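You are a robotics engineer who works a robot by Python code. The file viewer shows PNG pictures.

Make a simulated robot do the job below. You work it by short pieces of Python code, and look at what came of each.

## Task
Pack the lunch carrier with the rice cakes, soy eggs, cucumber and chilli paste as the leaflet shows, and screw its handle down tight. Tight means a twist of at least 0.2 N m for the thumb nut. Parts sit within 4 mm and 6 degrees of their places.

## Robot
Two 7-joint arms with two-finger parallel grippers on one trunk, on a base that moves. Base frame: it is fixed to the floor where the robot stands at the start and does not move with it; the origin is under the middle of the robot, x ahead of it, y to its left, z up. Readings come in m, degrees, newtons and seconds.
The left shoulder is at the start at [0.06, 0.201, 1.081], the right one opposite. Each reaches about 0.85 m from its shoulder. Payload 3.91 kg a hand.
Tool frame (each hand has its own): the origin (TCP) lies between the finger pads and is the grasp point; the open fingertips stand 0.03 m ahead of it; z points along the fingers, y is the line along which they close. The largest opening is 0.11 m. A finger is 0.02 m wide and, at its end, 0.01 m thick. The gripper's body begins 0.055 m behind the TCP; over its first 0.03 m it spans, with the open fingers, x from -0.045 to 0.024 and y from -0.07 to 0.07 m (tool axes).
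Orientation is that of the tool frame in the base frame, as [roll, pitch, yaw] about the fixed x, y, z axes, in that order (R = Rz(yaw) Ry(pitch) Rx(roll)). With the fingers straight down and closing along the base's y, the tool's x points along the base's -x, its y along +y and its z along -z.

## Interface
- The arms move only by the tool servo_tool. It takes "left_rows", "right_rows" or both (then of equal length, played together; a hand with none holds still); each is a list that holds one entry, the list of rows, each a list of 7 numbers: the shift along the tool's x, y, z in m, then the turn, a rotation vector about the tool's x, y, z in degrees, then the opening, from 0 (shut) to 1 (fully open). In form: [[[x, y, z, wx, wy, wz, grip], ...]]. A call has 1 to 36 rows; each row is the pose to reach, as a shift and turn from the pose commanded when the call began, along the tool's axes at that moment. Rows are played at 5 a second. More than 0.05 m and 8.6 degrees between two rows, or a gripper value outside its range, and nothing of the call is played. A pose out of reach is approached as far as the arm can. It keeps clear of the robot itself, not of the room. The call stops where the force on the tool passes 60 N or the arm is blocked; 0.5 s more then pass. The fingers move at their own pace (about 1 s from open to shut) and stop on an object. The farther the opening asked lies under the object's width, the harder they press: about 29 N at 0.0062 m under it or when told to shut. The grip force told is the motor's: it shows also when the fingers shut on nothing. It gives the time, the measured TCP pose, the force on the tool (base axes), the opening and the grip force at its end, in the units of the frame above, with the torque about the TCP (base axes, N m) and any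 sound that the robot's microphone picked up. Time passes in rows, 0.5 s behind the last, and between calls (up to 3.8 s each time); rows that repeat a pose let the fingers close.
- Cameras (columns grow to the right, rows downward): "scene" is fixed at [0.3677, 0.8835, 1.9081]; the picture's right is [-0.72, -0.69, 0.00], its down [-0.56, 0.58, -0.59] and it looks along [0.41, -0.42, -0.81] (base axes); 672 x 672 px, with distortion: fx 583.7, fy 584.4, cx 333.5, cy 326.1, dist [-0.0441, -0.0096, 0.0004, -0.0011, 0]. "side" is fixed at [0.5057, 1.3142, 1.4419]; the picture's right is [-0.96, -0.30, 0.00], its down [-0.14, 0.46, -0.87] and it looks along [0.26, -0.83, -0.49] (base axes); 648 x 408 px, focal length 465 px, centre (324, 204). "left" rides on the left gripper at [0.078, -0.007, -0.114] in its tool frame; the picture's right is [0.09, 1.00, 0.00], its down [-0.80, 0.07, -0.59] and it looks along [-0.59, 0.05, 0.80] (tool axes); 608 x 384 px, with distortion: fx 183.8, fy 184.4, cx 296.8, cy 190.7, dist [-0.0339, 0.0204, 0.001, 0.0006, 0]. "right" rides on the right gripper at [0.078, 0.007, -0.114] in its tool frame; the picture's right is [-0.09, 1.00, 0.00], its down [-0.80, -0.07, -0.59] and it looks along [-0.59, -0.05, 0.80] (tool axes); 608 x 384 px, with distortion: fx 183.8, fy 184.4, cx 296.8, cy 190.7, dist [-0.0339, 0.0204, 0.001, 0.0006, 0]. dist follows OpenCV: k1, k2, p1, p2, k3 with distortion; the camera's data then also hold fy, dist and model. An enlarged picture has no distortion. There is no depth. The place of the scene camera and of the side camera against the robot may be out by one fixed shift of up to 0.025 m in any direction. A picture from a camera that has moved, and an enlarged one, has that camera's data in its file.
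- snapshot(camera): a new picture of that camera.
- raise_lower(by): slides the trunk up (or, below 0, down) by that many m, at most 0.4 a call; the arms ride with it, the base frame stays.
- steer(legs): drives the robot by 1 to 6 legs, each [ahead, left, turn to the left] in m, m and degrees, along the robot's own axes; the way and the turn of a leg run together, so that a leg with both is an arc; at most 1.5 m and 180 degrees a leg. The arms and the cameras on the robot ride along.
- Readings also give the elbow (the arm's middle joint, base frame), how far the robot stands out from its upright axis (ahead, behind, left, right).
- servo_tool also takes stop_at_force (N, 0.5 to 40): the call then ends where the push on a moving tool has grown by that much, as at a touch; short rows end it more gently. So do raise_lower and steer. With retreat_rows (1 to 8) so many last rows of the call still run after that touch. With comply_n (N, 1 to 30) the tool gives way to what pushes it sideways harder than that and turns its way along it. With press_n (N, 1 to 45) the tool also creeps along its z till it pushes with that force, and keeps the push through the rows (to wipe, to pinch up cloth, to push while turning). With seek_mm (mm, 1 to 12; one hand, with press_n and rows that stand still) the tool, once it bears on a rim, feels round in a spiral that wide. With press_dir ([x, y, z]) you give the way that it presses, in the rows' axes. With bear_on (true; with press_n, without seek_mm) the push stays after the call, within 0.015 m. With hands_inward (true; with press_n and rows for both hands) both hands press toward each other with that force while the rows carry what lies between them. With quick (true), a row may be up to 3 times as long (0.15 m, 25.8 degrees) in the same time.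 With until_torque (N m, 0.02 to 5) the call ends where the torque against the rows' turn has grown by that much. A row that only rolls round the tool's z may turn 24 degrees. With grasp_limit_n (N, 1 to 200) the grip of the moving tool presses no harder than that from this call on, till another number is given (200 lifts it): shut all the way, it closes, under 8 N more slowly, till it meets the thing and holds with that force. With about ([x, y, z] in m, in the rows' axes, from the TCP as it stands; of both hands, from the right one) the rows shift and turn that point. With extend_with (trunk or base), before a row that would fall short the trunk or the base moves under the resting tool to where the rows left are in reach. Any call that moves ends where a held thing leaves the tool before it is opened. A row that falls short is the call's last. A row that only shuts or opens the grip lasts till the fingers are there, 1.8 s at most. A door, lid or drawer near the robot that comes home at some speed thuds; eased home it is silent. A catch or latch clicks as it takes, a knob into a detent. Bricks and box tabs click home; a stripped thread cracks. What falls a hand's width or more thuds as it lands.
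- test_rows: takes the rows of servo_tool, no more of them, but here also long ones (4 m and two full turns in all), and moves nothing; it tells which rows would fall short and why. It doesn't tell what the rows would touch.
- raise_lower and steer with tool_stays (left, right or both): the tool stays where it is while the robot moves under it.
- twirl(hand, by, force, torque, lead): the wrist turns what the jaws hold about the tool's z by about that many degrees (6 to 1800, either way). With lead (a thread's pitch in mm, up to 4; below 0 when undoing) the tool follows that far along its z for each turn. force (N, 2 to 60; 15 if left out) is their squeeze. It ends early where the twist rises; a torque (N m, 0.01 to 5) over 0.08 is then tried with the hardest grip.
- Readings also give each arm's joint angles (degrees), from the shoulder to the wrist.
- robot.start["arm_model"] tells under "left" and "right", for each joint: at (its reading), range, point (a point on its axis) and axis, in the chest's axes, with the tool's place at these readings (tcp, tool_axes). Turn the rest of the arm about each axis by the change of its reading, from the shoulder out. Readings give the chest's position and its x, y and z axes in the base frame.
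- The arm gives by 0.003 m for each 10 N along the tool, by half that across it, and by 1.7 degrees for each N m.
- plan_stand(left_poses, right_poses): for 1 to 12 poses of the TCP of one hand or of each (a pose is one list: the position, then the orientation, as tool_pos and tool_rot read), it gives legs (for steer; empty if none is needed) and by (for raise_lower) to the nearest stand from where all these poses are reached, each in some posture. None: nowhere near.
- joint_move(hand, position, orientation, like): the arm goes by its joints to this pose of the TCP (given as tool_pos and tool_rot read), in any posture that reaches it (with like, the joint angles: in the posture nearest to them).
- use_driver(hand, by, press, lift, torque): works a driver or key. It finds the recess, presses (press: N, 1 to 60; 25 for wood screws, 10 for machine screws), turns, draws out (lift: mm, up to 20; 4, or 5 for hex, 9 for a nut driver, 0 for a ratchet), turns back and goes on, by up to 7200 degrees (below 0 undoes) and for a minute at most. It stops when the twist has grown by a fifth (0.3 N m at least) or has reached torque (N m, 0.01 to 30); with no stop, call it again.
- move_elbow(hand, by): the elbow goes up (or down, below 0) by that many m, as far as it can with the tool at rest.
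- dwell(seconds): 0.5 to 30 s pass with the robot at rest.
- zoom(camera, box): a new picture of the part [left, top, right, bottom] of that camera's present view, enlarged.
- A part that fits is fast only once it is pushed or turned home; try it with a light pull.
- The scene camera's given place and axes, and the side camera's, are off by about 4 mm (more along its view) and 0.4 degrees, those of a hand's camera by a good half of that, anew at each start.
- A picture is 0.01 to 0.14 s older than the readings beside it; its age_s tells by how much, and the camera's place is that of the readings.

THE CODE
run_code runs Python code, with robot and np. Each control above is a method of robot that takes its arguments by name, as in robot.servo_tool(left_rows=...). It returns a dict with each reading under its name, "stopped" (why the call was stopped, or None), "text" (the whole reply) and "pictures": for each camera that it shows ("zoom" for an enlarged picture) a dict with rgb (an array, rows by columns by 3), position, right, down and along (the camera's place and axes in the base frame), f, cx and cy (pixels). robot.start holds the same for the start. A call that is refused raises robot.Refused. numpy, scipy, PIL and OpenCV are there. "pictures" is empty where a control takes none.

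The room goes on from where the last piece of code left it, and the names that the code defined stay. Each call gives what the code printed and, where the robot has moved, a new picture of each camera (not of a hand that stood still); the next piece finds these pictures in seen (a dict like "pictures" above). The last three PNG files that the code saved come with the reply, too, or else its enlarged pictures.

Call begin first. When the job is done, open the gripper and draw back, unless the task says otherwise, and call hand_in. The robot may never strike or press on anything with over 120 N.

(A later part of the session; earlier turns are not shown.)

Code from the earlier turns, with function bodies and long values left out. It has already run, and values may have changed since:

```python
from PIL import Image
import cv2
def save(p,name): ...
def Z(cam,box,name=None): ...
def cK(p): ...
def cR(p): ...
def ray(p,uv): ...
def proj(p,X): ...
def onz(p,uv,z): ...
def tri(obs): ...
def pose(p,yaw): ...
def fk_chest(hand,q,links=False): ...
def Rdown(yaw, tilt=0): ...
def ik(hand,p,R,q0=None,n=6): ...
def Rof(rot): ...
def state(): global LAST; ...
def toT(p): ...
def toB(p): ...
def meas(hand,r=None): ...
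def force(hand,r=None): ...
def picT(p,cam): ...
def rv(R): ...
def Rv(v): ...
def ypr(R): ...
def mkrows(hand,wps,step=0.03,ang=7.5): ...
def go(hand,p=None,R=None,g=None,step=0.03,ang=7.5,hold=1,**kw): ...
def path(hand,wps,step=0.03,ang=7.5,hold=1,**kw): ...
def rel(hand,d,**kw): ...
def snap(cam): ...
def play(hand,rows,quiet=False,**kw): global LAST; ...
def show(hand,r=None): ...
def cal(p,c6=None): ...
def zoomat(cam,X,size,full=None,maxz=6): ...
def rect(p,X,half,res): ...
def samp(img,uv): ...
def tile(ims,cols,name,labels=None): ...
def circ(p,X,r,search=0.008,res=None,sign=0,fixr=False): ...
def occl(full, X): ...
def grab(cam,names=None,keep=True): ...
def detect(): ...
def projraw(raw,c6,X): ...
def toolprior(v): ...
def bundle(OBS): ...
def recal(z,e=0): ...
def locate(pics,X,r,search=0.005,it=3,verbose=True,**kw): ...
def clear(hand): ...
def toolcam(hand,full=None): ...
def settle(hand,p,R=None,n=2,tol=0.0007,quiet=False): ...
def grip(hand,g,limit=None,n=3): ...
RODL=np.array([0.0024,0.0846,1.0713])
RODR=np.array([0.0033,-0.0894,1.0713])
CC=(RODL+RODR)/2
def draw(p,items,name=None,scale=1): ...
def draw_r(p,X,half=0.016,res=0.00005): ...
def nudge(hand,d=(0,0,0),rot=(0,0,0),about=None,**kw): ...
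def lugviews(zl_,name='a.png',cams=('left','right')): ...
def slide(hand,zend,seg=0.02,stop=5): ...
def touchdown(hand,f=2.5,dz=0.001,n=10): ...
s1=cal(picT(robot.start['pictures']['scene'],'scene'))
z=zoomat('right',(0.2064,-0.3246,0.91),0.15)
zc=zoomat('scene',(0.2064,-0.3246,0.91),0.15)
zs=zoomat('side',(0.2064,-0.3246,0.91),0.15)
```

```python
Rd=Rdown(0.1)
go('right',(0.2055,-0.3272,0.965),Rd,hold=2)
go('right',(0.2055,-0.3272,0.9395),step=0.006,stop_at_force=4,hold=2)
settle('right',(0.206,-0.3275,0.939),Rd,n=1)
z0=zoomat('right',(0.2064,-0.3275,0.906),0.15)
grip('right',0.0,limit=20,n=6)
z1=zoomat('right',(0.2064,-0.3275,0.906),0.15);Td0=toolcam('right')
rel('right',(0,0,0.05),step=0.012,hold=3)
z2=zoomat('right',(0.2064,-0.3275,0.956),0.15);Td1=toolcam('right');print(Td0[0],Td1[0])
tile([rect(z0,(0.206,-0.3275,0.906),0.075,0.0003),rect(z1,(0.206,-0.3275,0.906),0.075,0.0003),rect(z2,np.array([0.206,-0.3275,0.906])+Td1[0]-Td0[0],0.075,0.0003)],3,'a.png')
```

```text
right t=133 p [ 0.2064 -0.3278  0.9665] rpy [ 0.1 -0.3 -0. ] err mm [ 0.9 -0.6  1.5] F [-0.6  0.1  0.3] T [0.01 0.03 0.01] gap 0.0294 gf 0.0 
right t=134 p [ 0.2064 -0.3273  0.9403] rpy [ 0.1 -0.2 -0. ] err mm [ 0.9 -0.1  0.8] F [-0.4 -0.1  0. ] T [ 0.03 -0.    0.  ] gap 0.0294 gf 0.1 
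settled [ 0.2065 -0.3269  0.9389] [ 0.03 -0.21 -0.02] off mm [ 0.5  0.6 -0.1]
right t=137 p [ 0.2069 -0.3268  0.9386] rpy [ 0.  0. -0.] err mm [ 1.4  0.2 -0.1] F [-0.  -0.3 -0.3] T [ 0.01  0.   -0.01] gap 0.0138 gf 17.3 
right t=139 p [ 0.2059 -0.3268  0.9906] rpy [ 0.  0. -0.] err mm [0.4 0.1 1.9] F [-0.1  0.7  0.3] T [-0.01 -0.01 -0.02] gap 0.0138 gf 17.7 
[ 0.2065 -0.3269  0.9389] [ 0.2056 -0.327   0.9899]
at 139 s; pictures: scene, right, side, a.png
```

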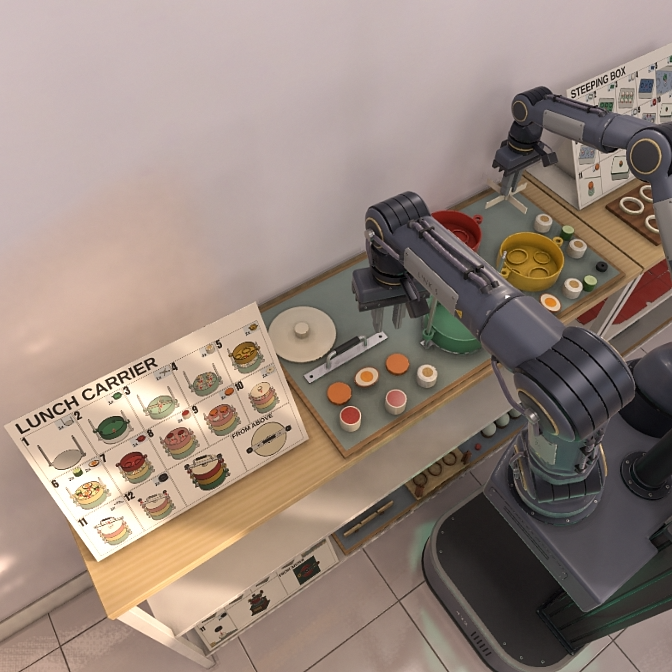

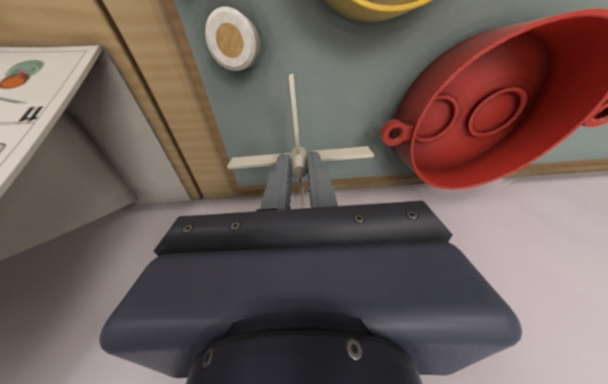

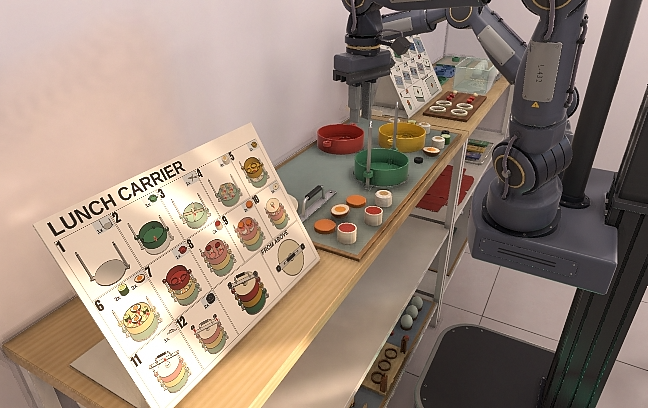

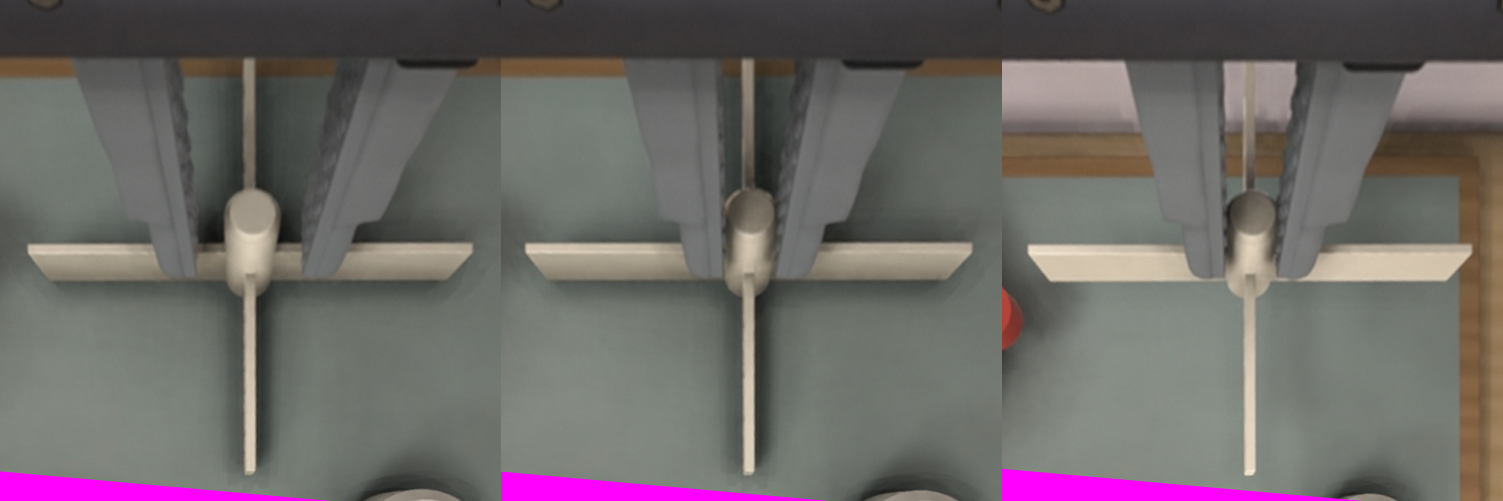

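```python
Rd=Rdown(0.3)
path('right',[((0.15,-0.3,1.08),None),((0.08,-0.22,1.15),None),((CC[0]-0.0005,CC[1],1.15),Rd)],step=0.03)
go('right',(CC[0]-0.0005,CC[1],0.996),step=0.01,stop_at_force=4,hold=2);print(clear('right'))
z=zoomat('right',(CC[0],CC[1],0.925),0.17);save(z,'a.png');pt=toolcam('right')[0];print(pt)
def cross(im,col=(255,255,0)):
    im=im.copy();m=im.shape[0]//2;im[m,::3]=col;im[::3,m]=col;return im
tile([cross(rect(z,(CC[0],CC[1],0.9135),0.08,0.00022)),cross(rect(z,(CC[0],CC[1],pt[2]-0.033),0.08,0.00022))],2,'b.png')
print(circ(z,(CC[0],CC[1],0.940),0.072,0.003,res=0.0003),circ(z,(CC[0],CC[1],0.940),0.069,0.003,res=0.0003))
```

```text
right t=143 p [ 0.0025 -0.0027  1.1519] rpy [ 0.3 -0.3  0.4] err mm [ 0.2 -0.3  1.9] F [-0.6  0.5 -0.4] T [-0.01 -0.02  0.  ] gap 0.0138 gf 17.0 
right t=150 p [ 0.0029 -0.0016  0.9982] rpy [ 0.3 -0.3  0.4] err mm [0.5 0.8 2.2] F [0.5 0.3 0.3] T [0.02 0.04 0.  ] gap 0.0138 gf 16.8 
(array([-0.1939, -0.1862,  1.3648]), array([ 0.0008, -0.0036,  1.2031]), array([ 0.0019, -0.0029,  0.9981]))
[ 0.003  -0.0019  0.9981]
(array([ 0.0019, -0.0039,  0.94  ]), np.float64(0.07219528783181822), np.float64(0.00020895936635055706), np.float64(0.36666666666666664)) (array([ 0.0033, -0.0015,  0.94  ]), np.float64(0.06975263984566894), np.float64(0.00016042177648904597), np.float64(0.7222222222222222))
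at 150 s; pictures: scene, right, side, a.png, b.png
```

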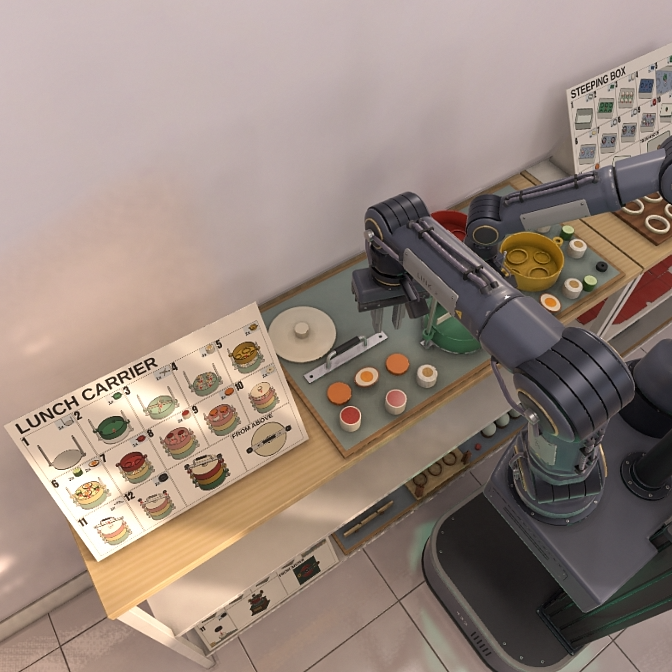

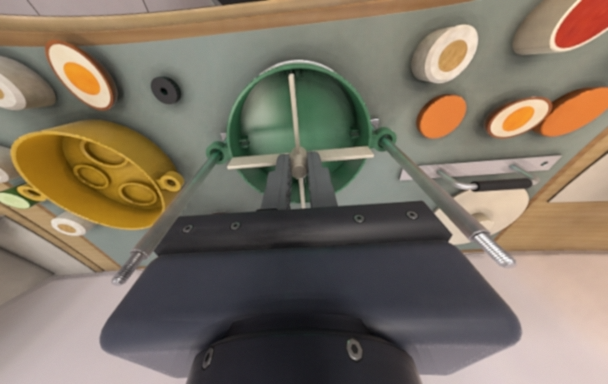

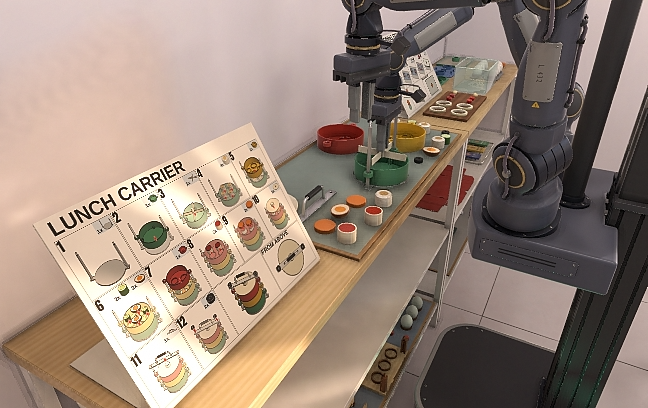

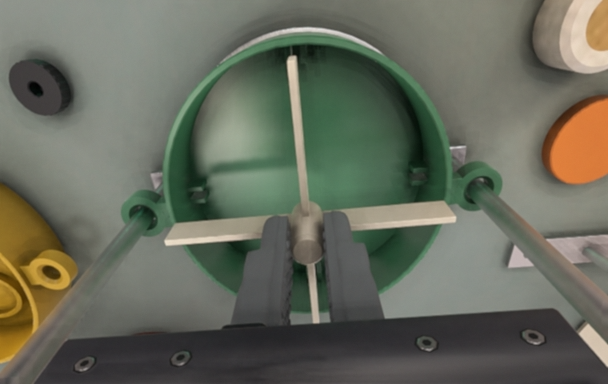

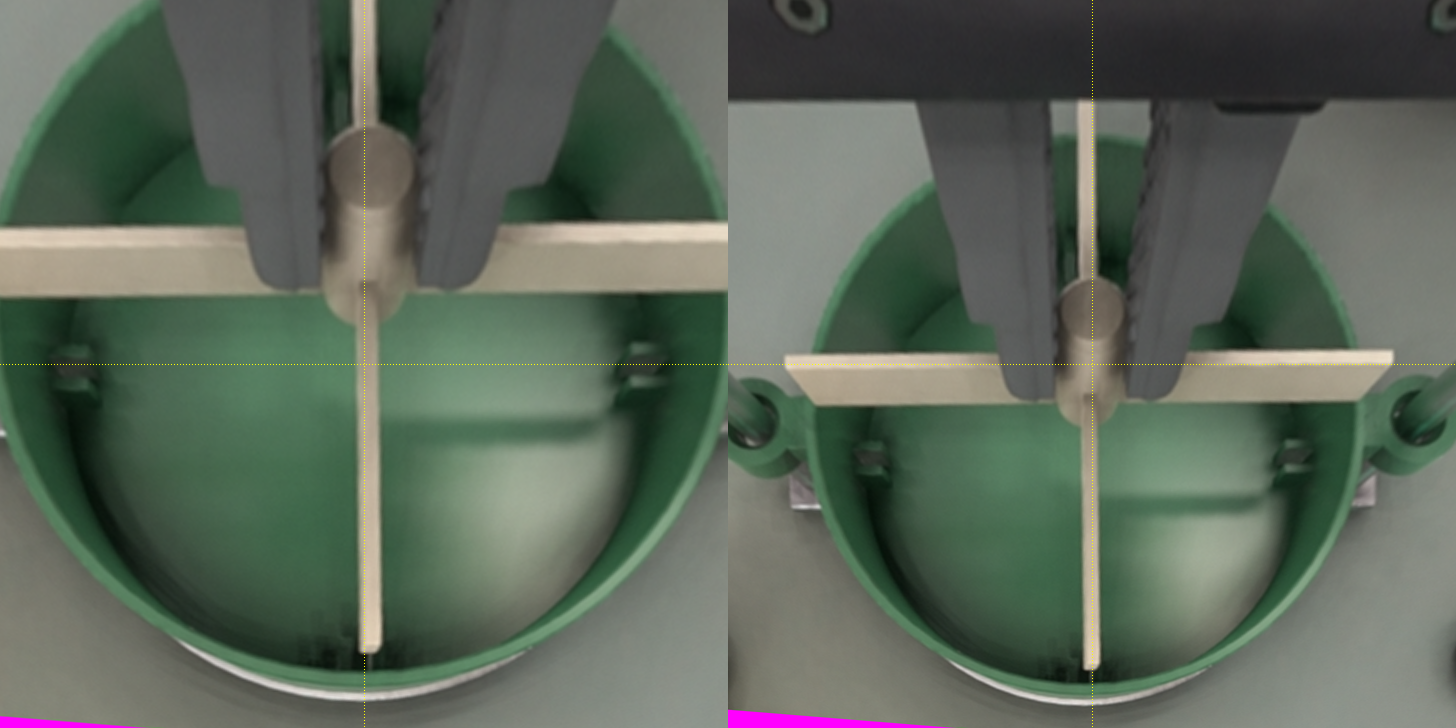

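```python
nudge('right',(-0.0006,0.0002,-0.0315),(0,0,-0.1),step=0.005,stop_at_force=3,hold=3)
pt=toolcam('right')[0];print(pt)
def slots(cam='right',zz=0.9135):
    ims=[]
    for d in[(0,0.064),(-0.064,0),(0,-0.064)]:
        X=np.array([CC[0]+d[0],CC[1]+d[1],zz]);z=zoomat(cam,X,0.03)
        im=rect(z,X,0.014,0.00006);im=np.clip(255*(im/255.)**0.6,0,255).astype(np.uint8);ims.append(cross(im))
    return ims
tile(slots(),3,'a.png');save(zoomat('side',(0,-0.065,0.915),0.03),'b.png')
```

```text
right t=152 p [ 0.0022 -0.002   0.9652] rpy [ 0.3 -0.3  0.4] err mm [0.4 0.2 0.7] F [-0.4 -0.3  0. ] T [-0.   -0.03 -0.01] gap 0.0138 gf 17.3 
[ 0.0013 -0.0021  0.9653]
at 152 s; pictures: scene, right, side, a.png, b.png
```

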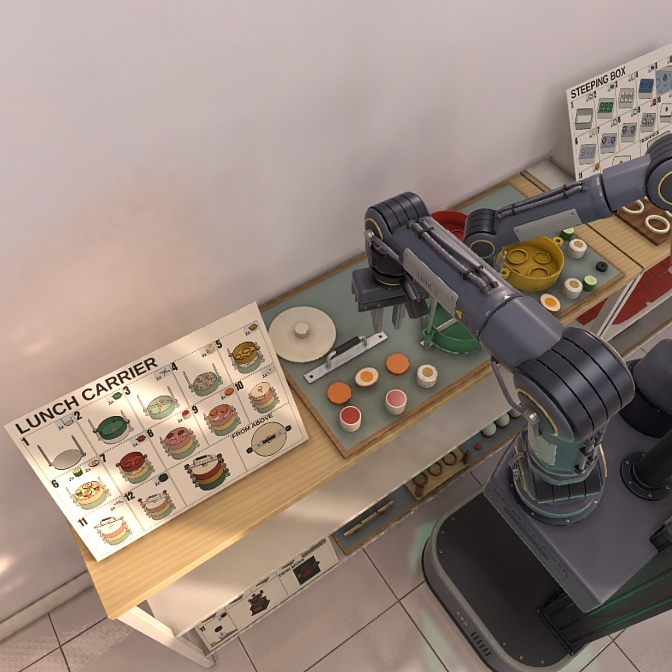

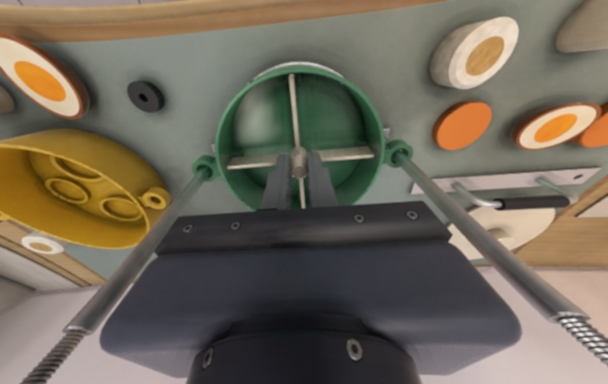

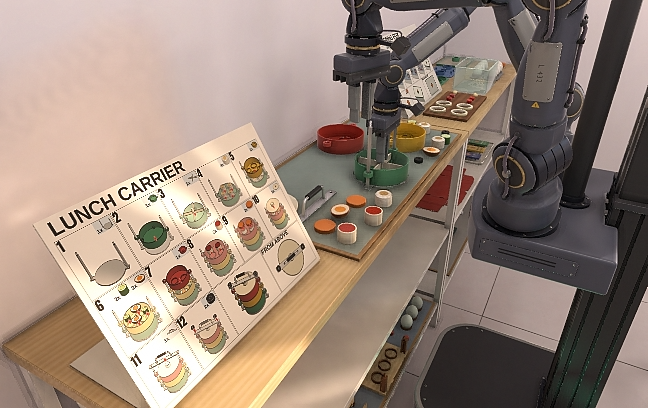

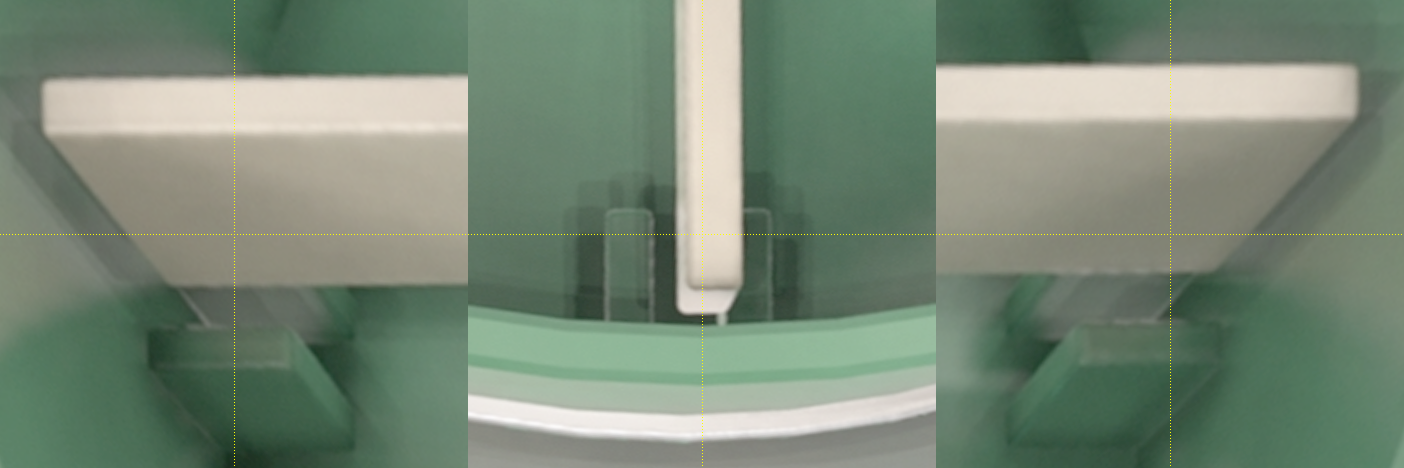

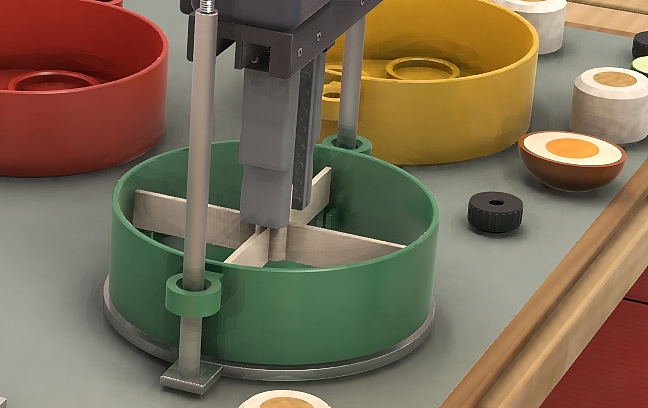

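```python
z=zoomat('right',(CC[0],CC[1],0.925),0.15)
def px2w(X,half,res,col,row):
    m=round(half/res);return np.array([X[0]-(row-m)*res,X[1]-(col-m)*res,X[2]])
def replane(p,W,z): return onz(p,proj(p,W),z)
for d,col,row in[((0,0.064),234,105.5),((0,-0.064),234,93.5)]:
    W=px2w((CC[0]+d[0],CC[1]+d[1],0.9135),0.014,0.00006,col,row);print('arm top',replane(z,W,0.9323))
for d,col,row in[((0,0.064),234,292),((0,-0.064),234,287)]:
    W=px2w((CC[0]+d[0],CC[1]+d[1],0.9135),0.014,0.00006,col,row);print('slot',[replane(z,W,zz) for zz in(0.9135,0.911,0.908)])
for rr in (0.069,0.072): print(circ(z,(CC[0],CC[1],0.940),rr,0.002,res=0.0002))
for Rd_ in(RODL,RODR):
    zz=zoomat('right',(Rd_[0],Rd_[1],0.937),0.03);print(circ(zz,(Rd_[0],Rd_[1],0.937),0.0115,0.002,res=0.0001))
im=rect(z,(CC[0],CC[1],0.940),0.1,0.0002).copy();cv2.circle(im,(500,500),360,(255,255,0),1);cv2.circle(im,(500,500),345,(255,255,0),1);Image.fromarray(cross(im)).save('a.png')
```

```text
arm top [0.0006 0.0549 0.9323]
arm top [ 0.0013 -0.0588  0.9323]
slot [array([-0.0007,  0.0615,  0.9135]), array([0.0005, 0.0624, 0.911 ]), array([0.0018, 0.0635, 0.908 ])]
slot [array([-0.0004, -0.0665,  0.9135]), array([ 0.0008, -0.0675,  0.911 ]), array([ 0.0021, -0.0687,  0.908 ])]
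(array([ 0.0004, -0.0015,  0.94  ]), np.float64(0.06928992466673092), np.float64(0.00015231140377778052), np.float64(0.6333333333333333))
(array([ 0.0027, -0.0016,  0.94  ]), np.float64(0.0711222457957001), np.float64(0.00013754931397498774), np.float64(0.36666666666666664))
(array([0.0001, 0.0854, 0.937 ]), np.float64(0.01153889486563076), np.float64(5.922474328915918e-05), np.float64(0.5777777777777777))
(array([ 0.0047, -0.0908,  0.937 ]), np.float64(0.011500543540660857), np.float64(7.626389671966749e-05), np.float64(0.37777777777777777))
at 152 s; pictures: a.png
```

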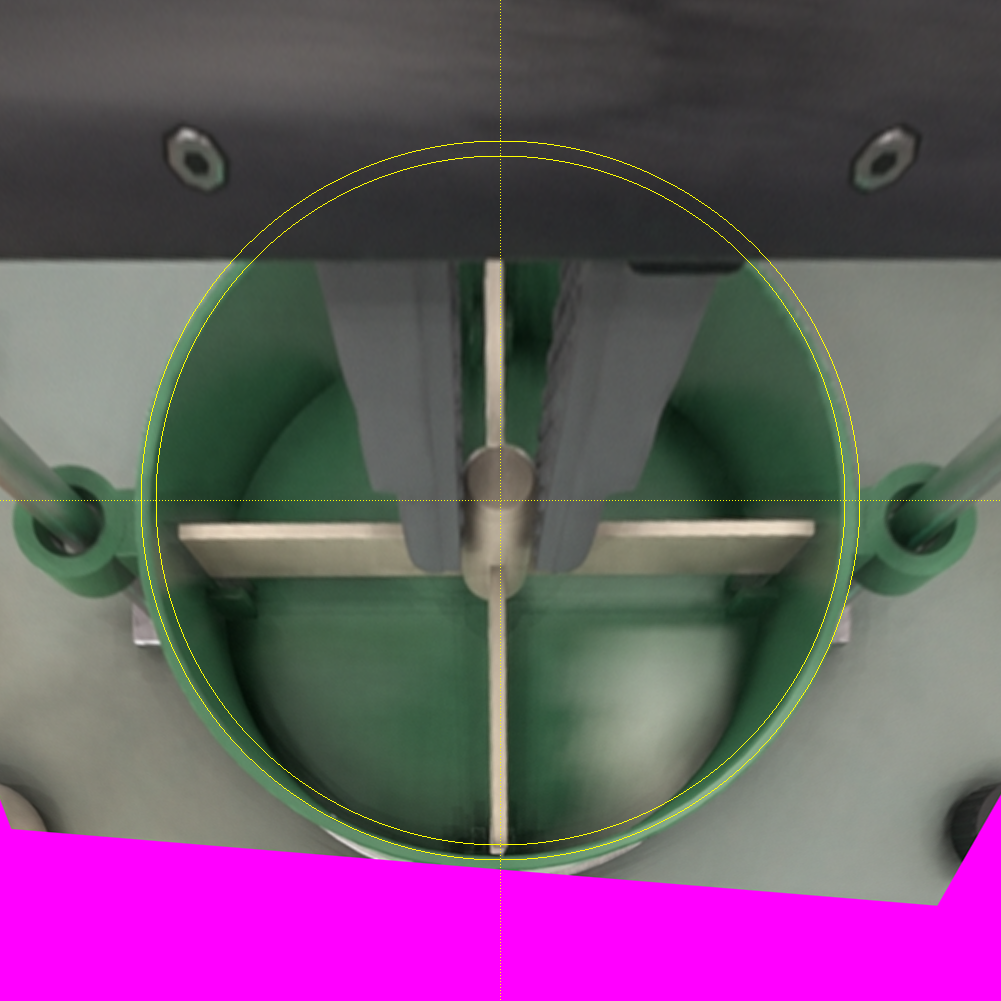

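```python
nudge('right',(-0.0002,0.0007,-0.003),(0,0,-0.15),step=0.002,stop_at_force=3,hold=3)
tile(slots(zz=0.911),3,'a.png')
for i in range(3):
    r=rel('right',(0,0,-0.002),step=0.001,stop_at_force=2.5,hold=3)
    if r['stopped'] or force('right')[0][2]>2: break
tile(slots(zz=0.911),3,'b.png')
```

```text
right t=153 p [ 0.0014 -0.001   0.9623] rpy [ 0.3 -0.1 -0.2] err mm [-0.1  0.5  0.8] F [ 0.5 -0.6  0.4] T [0.02 0.01 0.01] gap 0.0138 gf 17.5 
right t=155 p [ 0.0018 -0.0021  0.9613] rpy [ 0.3 -0.2 -0.2] err mm [ 0.2 -0.6  1.8] F [ 0.2  1.3 -1. ] T [ 0.01  0.01 -0.02] gap 0.0138 gf 17.2 
right t=156 p [ 0.003  -0.002   0.9585] rpy [ 0.3 -0.2 -0.2] err mm [ 1.4 -0.5  1. ] F [ 0.4 -0.  -0.1] T [-0.   -0.04 -0.01] gap 0.0138 gf 16.8 
right t=157 p [ 0.0031 -0.0015  0.9562] rpy [ 0.3 -0.2 -0.2] err mm [ 1.5 -0.   0.7] F [-0.2  0.3  0.7] T [-0.02  0.01  0.  ] gap 0.0138 gf 17.2
at 157 s; pictures: scene, right, side, a.png, b.png
```

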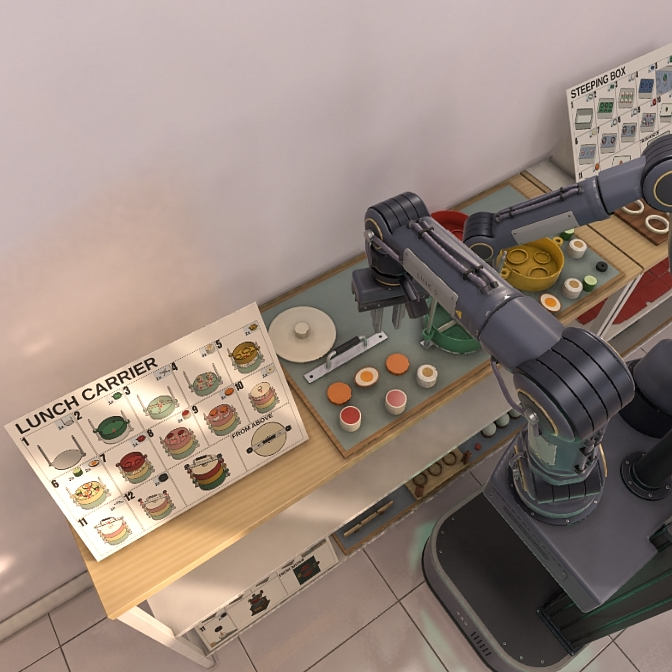

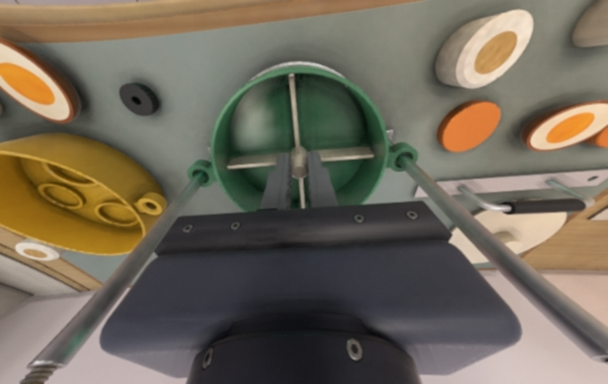

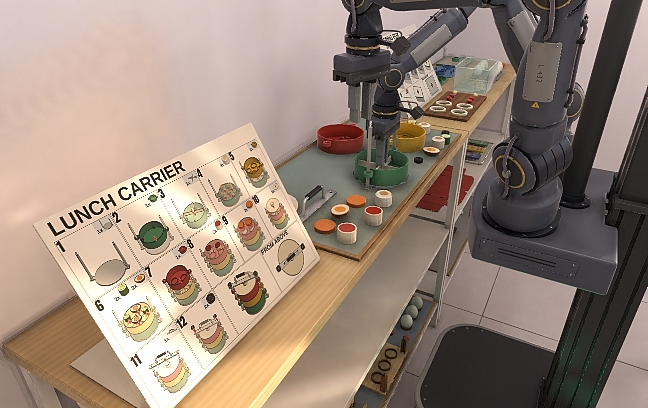

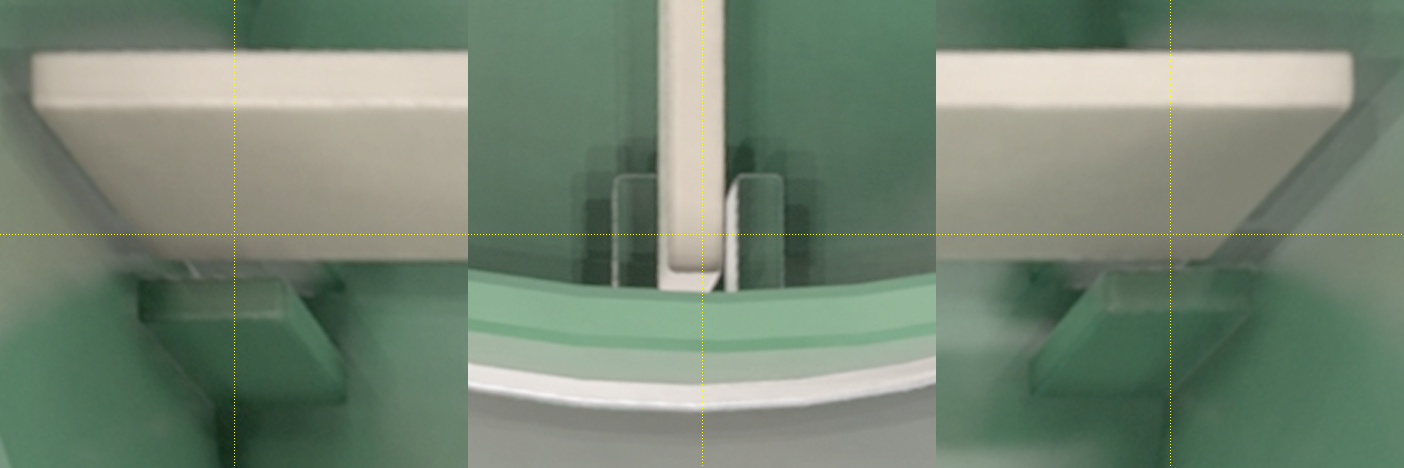

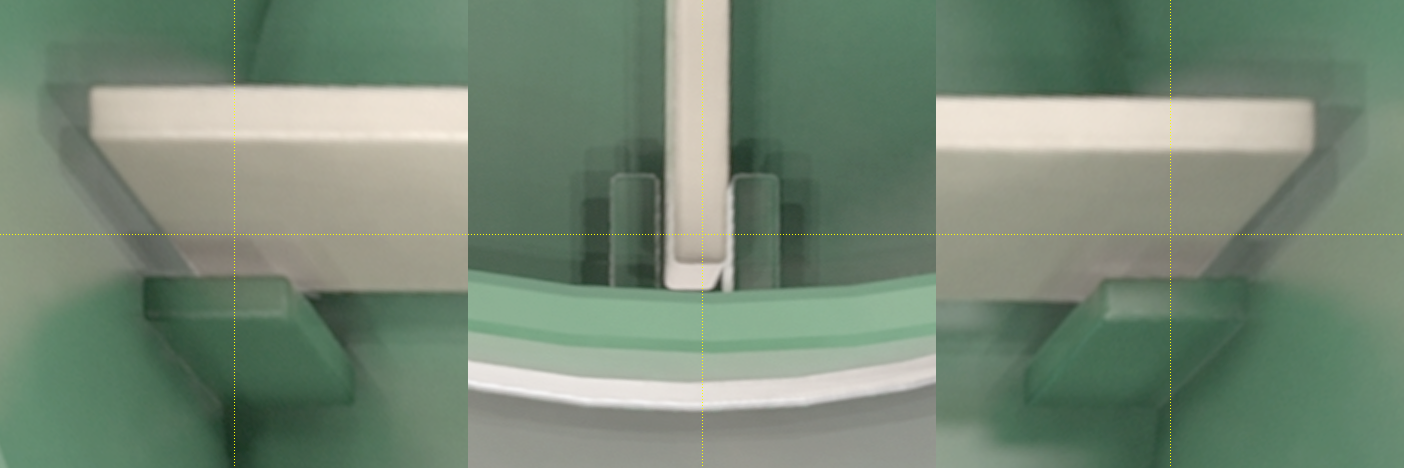

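```python
r=rel('right',(0,0,-0.006),step=0.002,stop_at_force=3,hold=3)
touchdown('right',f=2,n=6)
grip('right',0.03/0.11)
rel('right',(0,0,0.09),step=0.02,stop_at_force=6,hold=2)
z=zoomat('right',(CC[0],CC[1],0.915),0.16)
Image.fromarray(cross(rect(z,(CC[0],CC[1],0.915),0.1,0.00025))).save('a.png')
zs=zoomat('side',(0,0,0.92),0.1);save(zs,'b.png')
```

```text
right t=158 p [ 0.0026 -0.0024  0.9499] rpy [ 0.3 -0.2 -0.2] err mm [ 1.1 -0.9  0.4] F [-0.2 -0.1 -0.5] T [-0.01 -0.01  0.02] gap 0.0138 gf 17.7 
touchdown after 1 steps; F0 -0.1
right t=160 p [ 0.0019 -0.0014  0.9493] rpy [ 0.1 -0.5 -0.2] err mm [0.4 0.1 0.8] F [-1.2  0.4  2.2] T [-0.05 -0.15  0.01] gap 0.0138 gf 16.9 
right t=161 p [ 0.0035 -0.0001  0.9495] rpy [ 0.3 -0.1 -0.1] err mm [1.9 1.4 1. ] F [-0.7  0.3 -0.5] T [-0.03  0.03  0.  ] gap 0.0298 gf 0.0 
right t=165 p [ 0.003  -0.0024  1.0384] rpy [ 0.3 -0.1 -0.1] err mm [ 1.4 -0.9 -0.1] F [-0.2  0.3 -0.3] T [0.03 0.01 0.01] gap 0.0298 gf 0.0
at 165 s; pictures: scene, right, side, a.png, b.png
```

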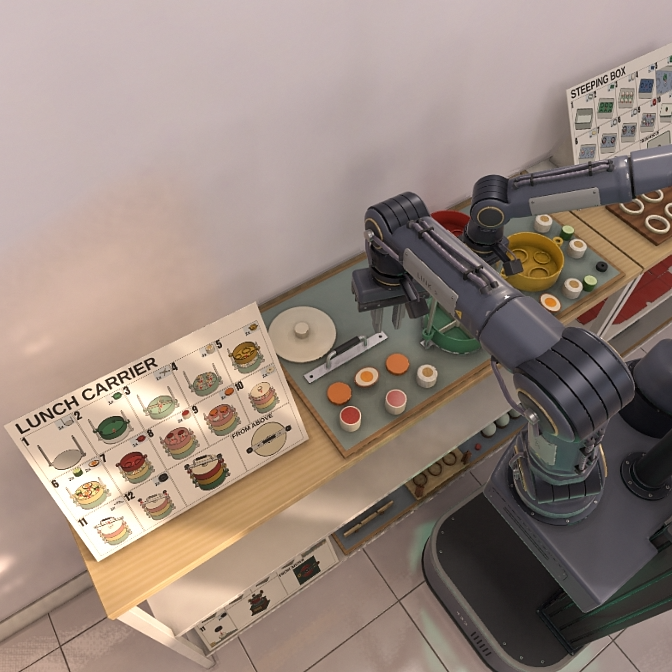

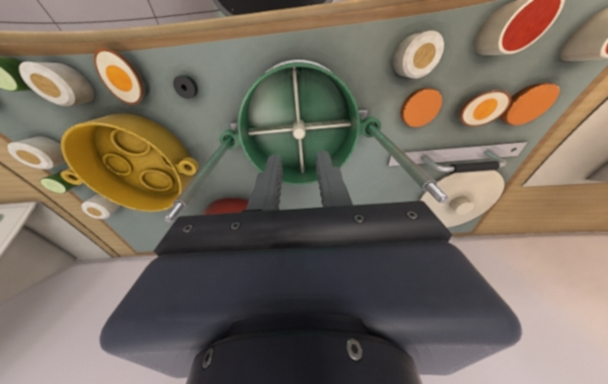

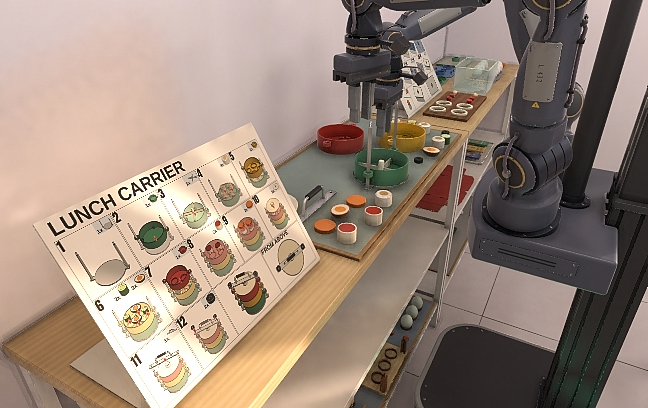

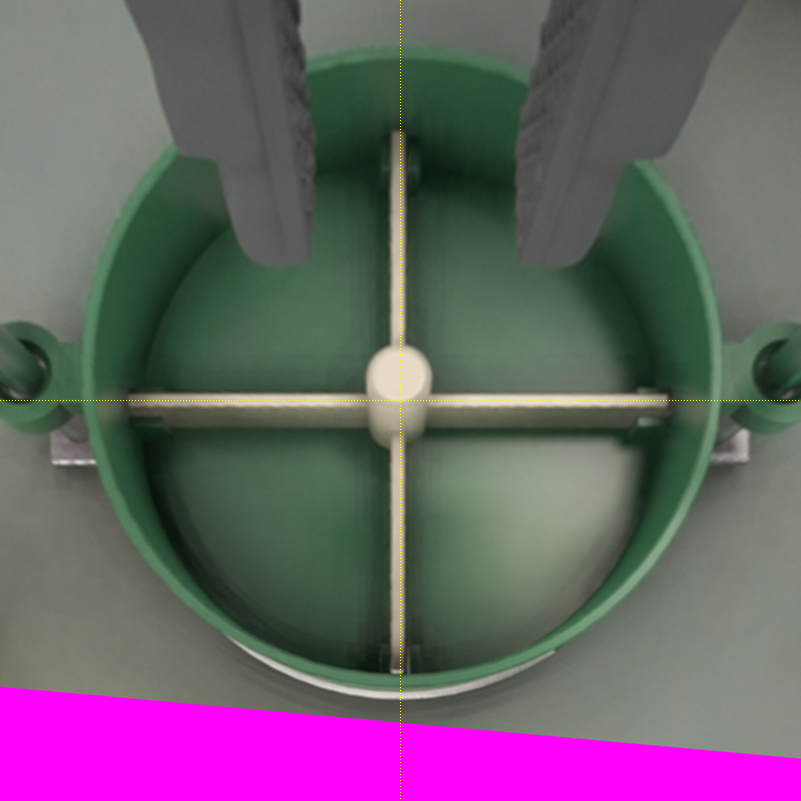

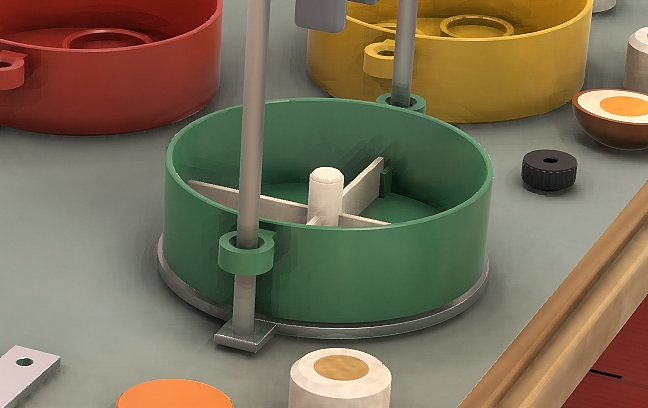

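```python
print('post top',tri([(zs,(326,174)),(z,proj(z,px2w((CC[0],CC[1],0.915),0.1,0.00025,399,373)))]))
s1=cal(picT(robot.start['pictures']['scene'],'scene'));s2=cal(picT(robot.start['pictures']['side'],'side'))
LC=[tri([(s1,a),(s2,b)])[0] for a,b in[((257,302),(251,123)),((309,443),(320,258)),((5,423),(33,223))]];print(LC)
ex=LC[0]-LC[2];Wd=np.linalg.norm(ex);ex/=Wd;ey=LC[1]-LC[0];ey-=ex*(ey@ex);Hd=np.linalg.norm(ey);ey/=Hd;print(Wd,Hd,ex,ey)
def leaf(cam,x,y,half=0.055,res=0.00012):
    X=LC[2]+ex*x+ey*y;p=zoomat(cam,X,half*2.2)
    g=np.arange(-half,half,res);W=X+g[None,:,None]*ex+g[:,None,None]*ey
    return samp(p['rgb'],proj(p,W.reshape(-1,3)).reshape(len(g),len(g),2))
L4=leaf('scene',Wd*0.695,Hd*0.29);Image.fromarray(L4).save('a.png')
L6=leaf('scene',Wd*0.115,Hd*0.56);Image.fromarray(L6).save('b.png')
```

```text
post top (array([ 0.0029, -0.0018,  0.9345]), array([0.0002, 0.0002]))
[array([0.1132, 0.395 , 1.1433]), array([-0.0445,  0.407 ,  0.8926]), array([0.125 , 0.8143, 1.1444])]
0.4194282619288901 0.2963582840064059 [-0.0281 -0.9996 -0.0026] [-0.5326  0.0171 -0.8462]
at 165 s; pictures: a.png, b.png
```

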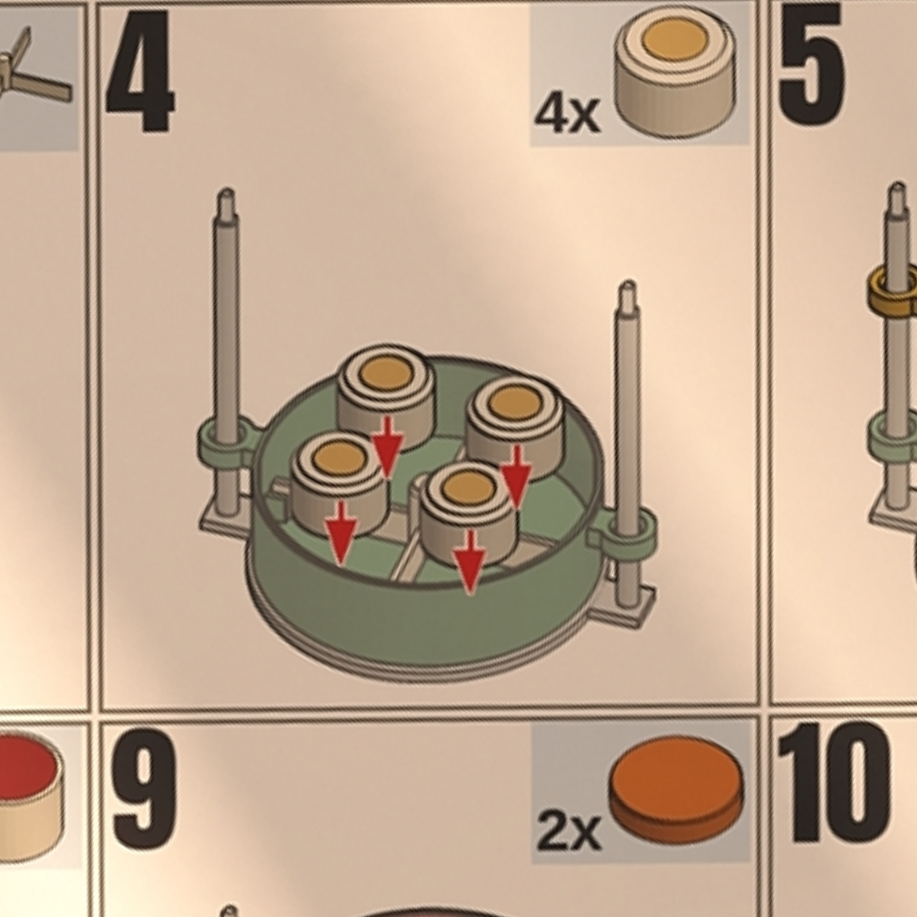

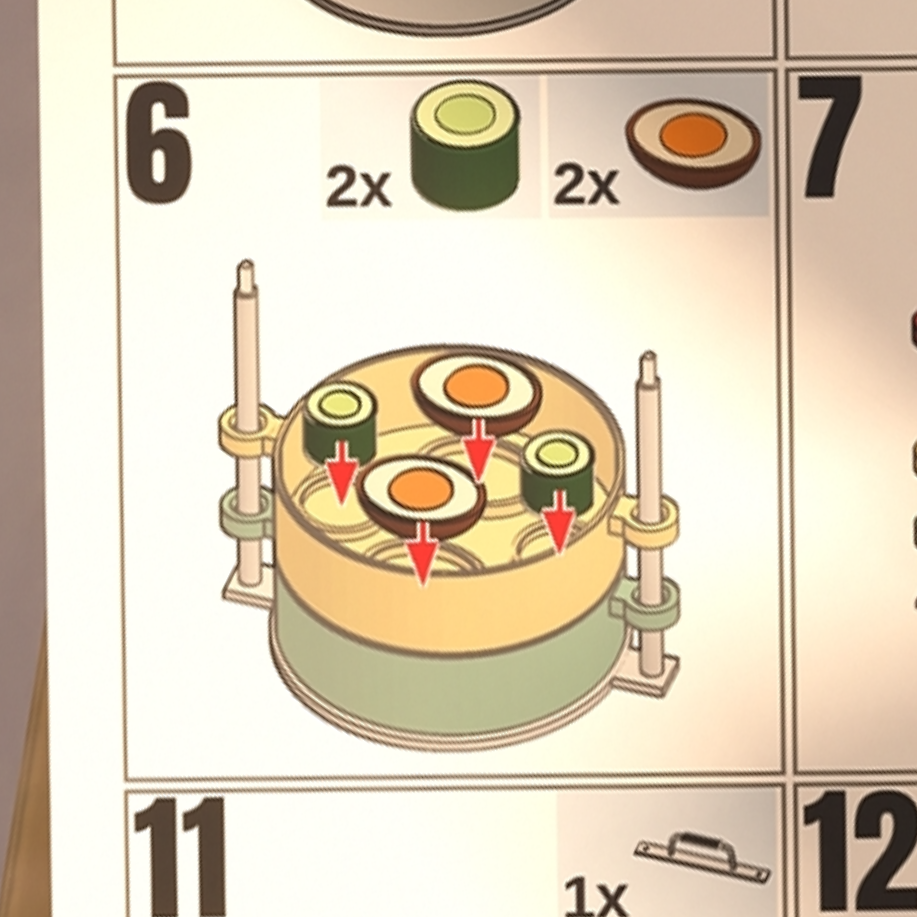

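```python
def boxes(gap,hand='left'):
    h=gap/2;cy=-0.007 if hand=='left' else 0.007
    B={'rail':(-0.024,0.024,-0.054,0.054,-0.08,-0.055),'house':(-0.024,0.024,-0.054,0.054,-0.11,-0.08),'box':(-0.046,-0.024,-0.03,0.03,-0.105,-0.06),
       'ring':(-0.036,0.036,-0.036,0.036,-0.135,-0.105),'cam':(0.066,0.102,cy-0.018,cy+0.018,-0.145,-0.108),'arm':(0.03,0.075,-0.012,0.012,-0.135,-0.122)}
    for s,n in((1,'+'),(-1,'-')):
        B['tip'+n]=(-0.01,0.01,*sorted((s*h,s*(h+0.010))),0.010,0.03)
        B['fin'+n]=(-0.0105,0.0105,*sorted((s*h,s*(h+0.015))),-0.04,0.010)
        B['car'+n]=(-0.014,0.014,*sorted((s*h,s*(h+0.016))),-0.055,-0.04)
    return B
def wire(p,R,gap,hand):
    out=[]
    for k,b in boxes(gap,hand).items():
        c=np.array([[x,y,z] for x in b[0:2] for y in b[2:4] for z in b[4:6]])@R.T+p
        out.append((c[[0,1,3,2,0,4,5,7,6,4,5,1,3,7,6,2]],0,(255,255,0)))
    return out
go('right',(0.0,-0.03,1.15),step=0.03);go('right',(-0.02,-0.26,1.15),Rdown(0))
go('left',(0.1,0.22,1.08),Rdown(90),g=0.044/0.11,step=0.03,hold=3)
p,R=toolcam('left');ims=[]
for cam in('side','scene'):
    zz=zoomat(cam,p+[0,0,0.06],0.26 if cam=='side' else 0.2);ims+=[zz['rgb'],draw(zz,wire(p,R,0.044,'left'))]
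tile(ims,2,'a.png')
zz=zoomat('left',p,0.09);tile([zz['rgb'],draw(zz,wire(p,R,0.044,'left')[6:])],2,'b.png')
```

```text
right t=167 p [ 0.0012 -0.0305  1.1534] rpy [ 0.4 -0.1 -0.1] err mm [ 1.2 -0.5  3.4] F [ 0.4 -0.4  0.3] T [-0.03  0.    0.  ] gap 0.0298 gf 0.2 
right t=169 p [-0.0192 -0.2606  1.1519] rpy [ 0.3  0.  -0. ] err mm [ 0.8 -0.6  1.9] F [ 0.4 -0.  -0.1] T [-0.01 -0.   -0.01] gap 0.0298 gf 0.0 
left t=173 p [0.1012 0.2194 1.0772] rpy [-0.   0.4 90.1] err mm [ 1.2 -0.6 -2.8] F [0.2 0.7 0.2] T [ 0.01  0.01 -0.03] gap 0.044 gf 0.0
at 173 s; pictures: scene, right, left, side, a.png, b.png
```

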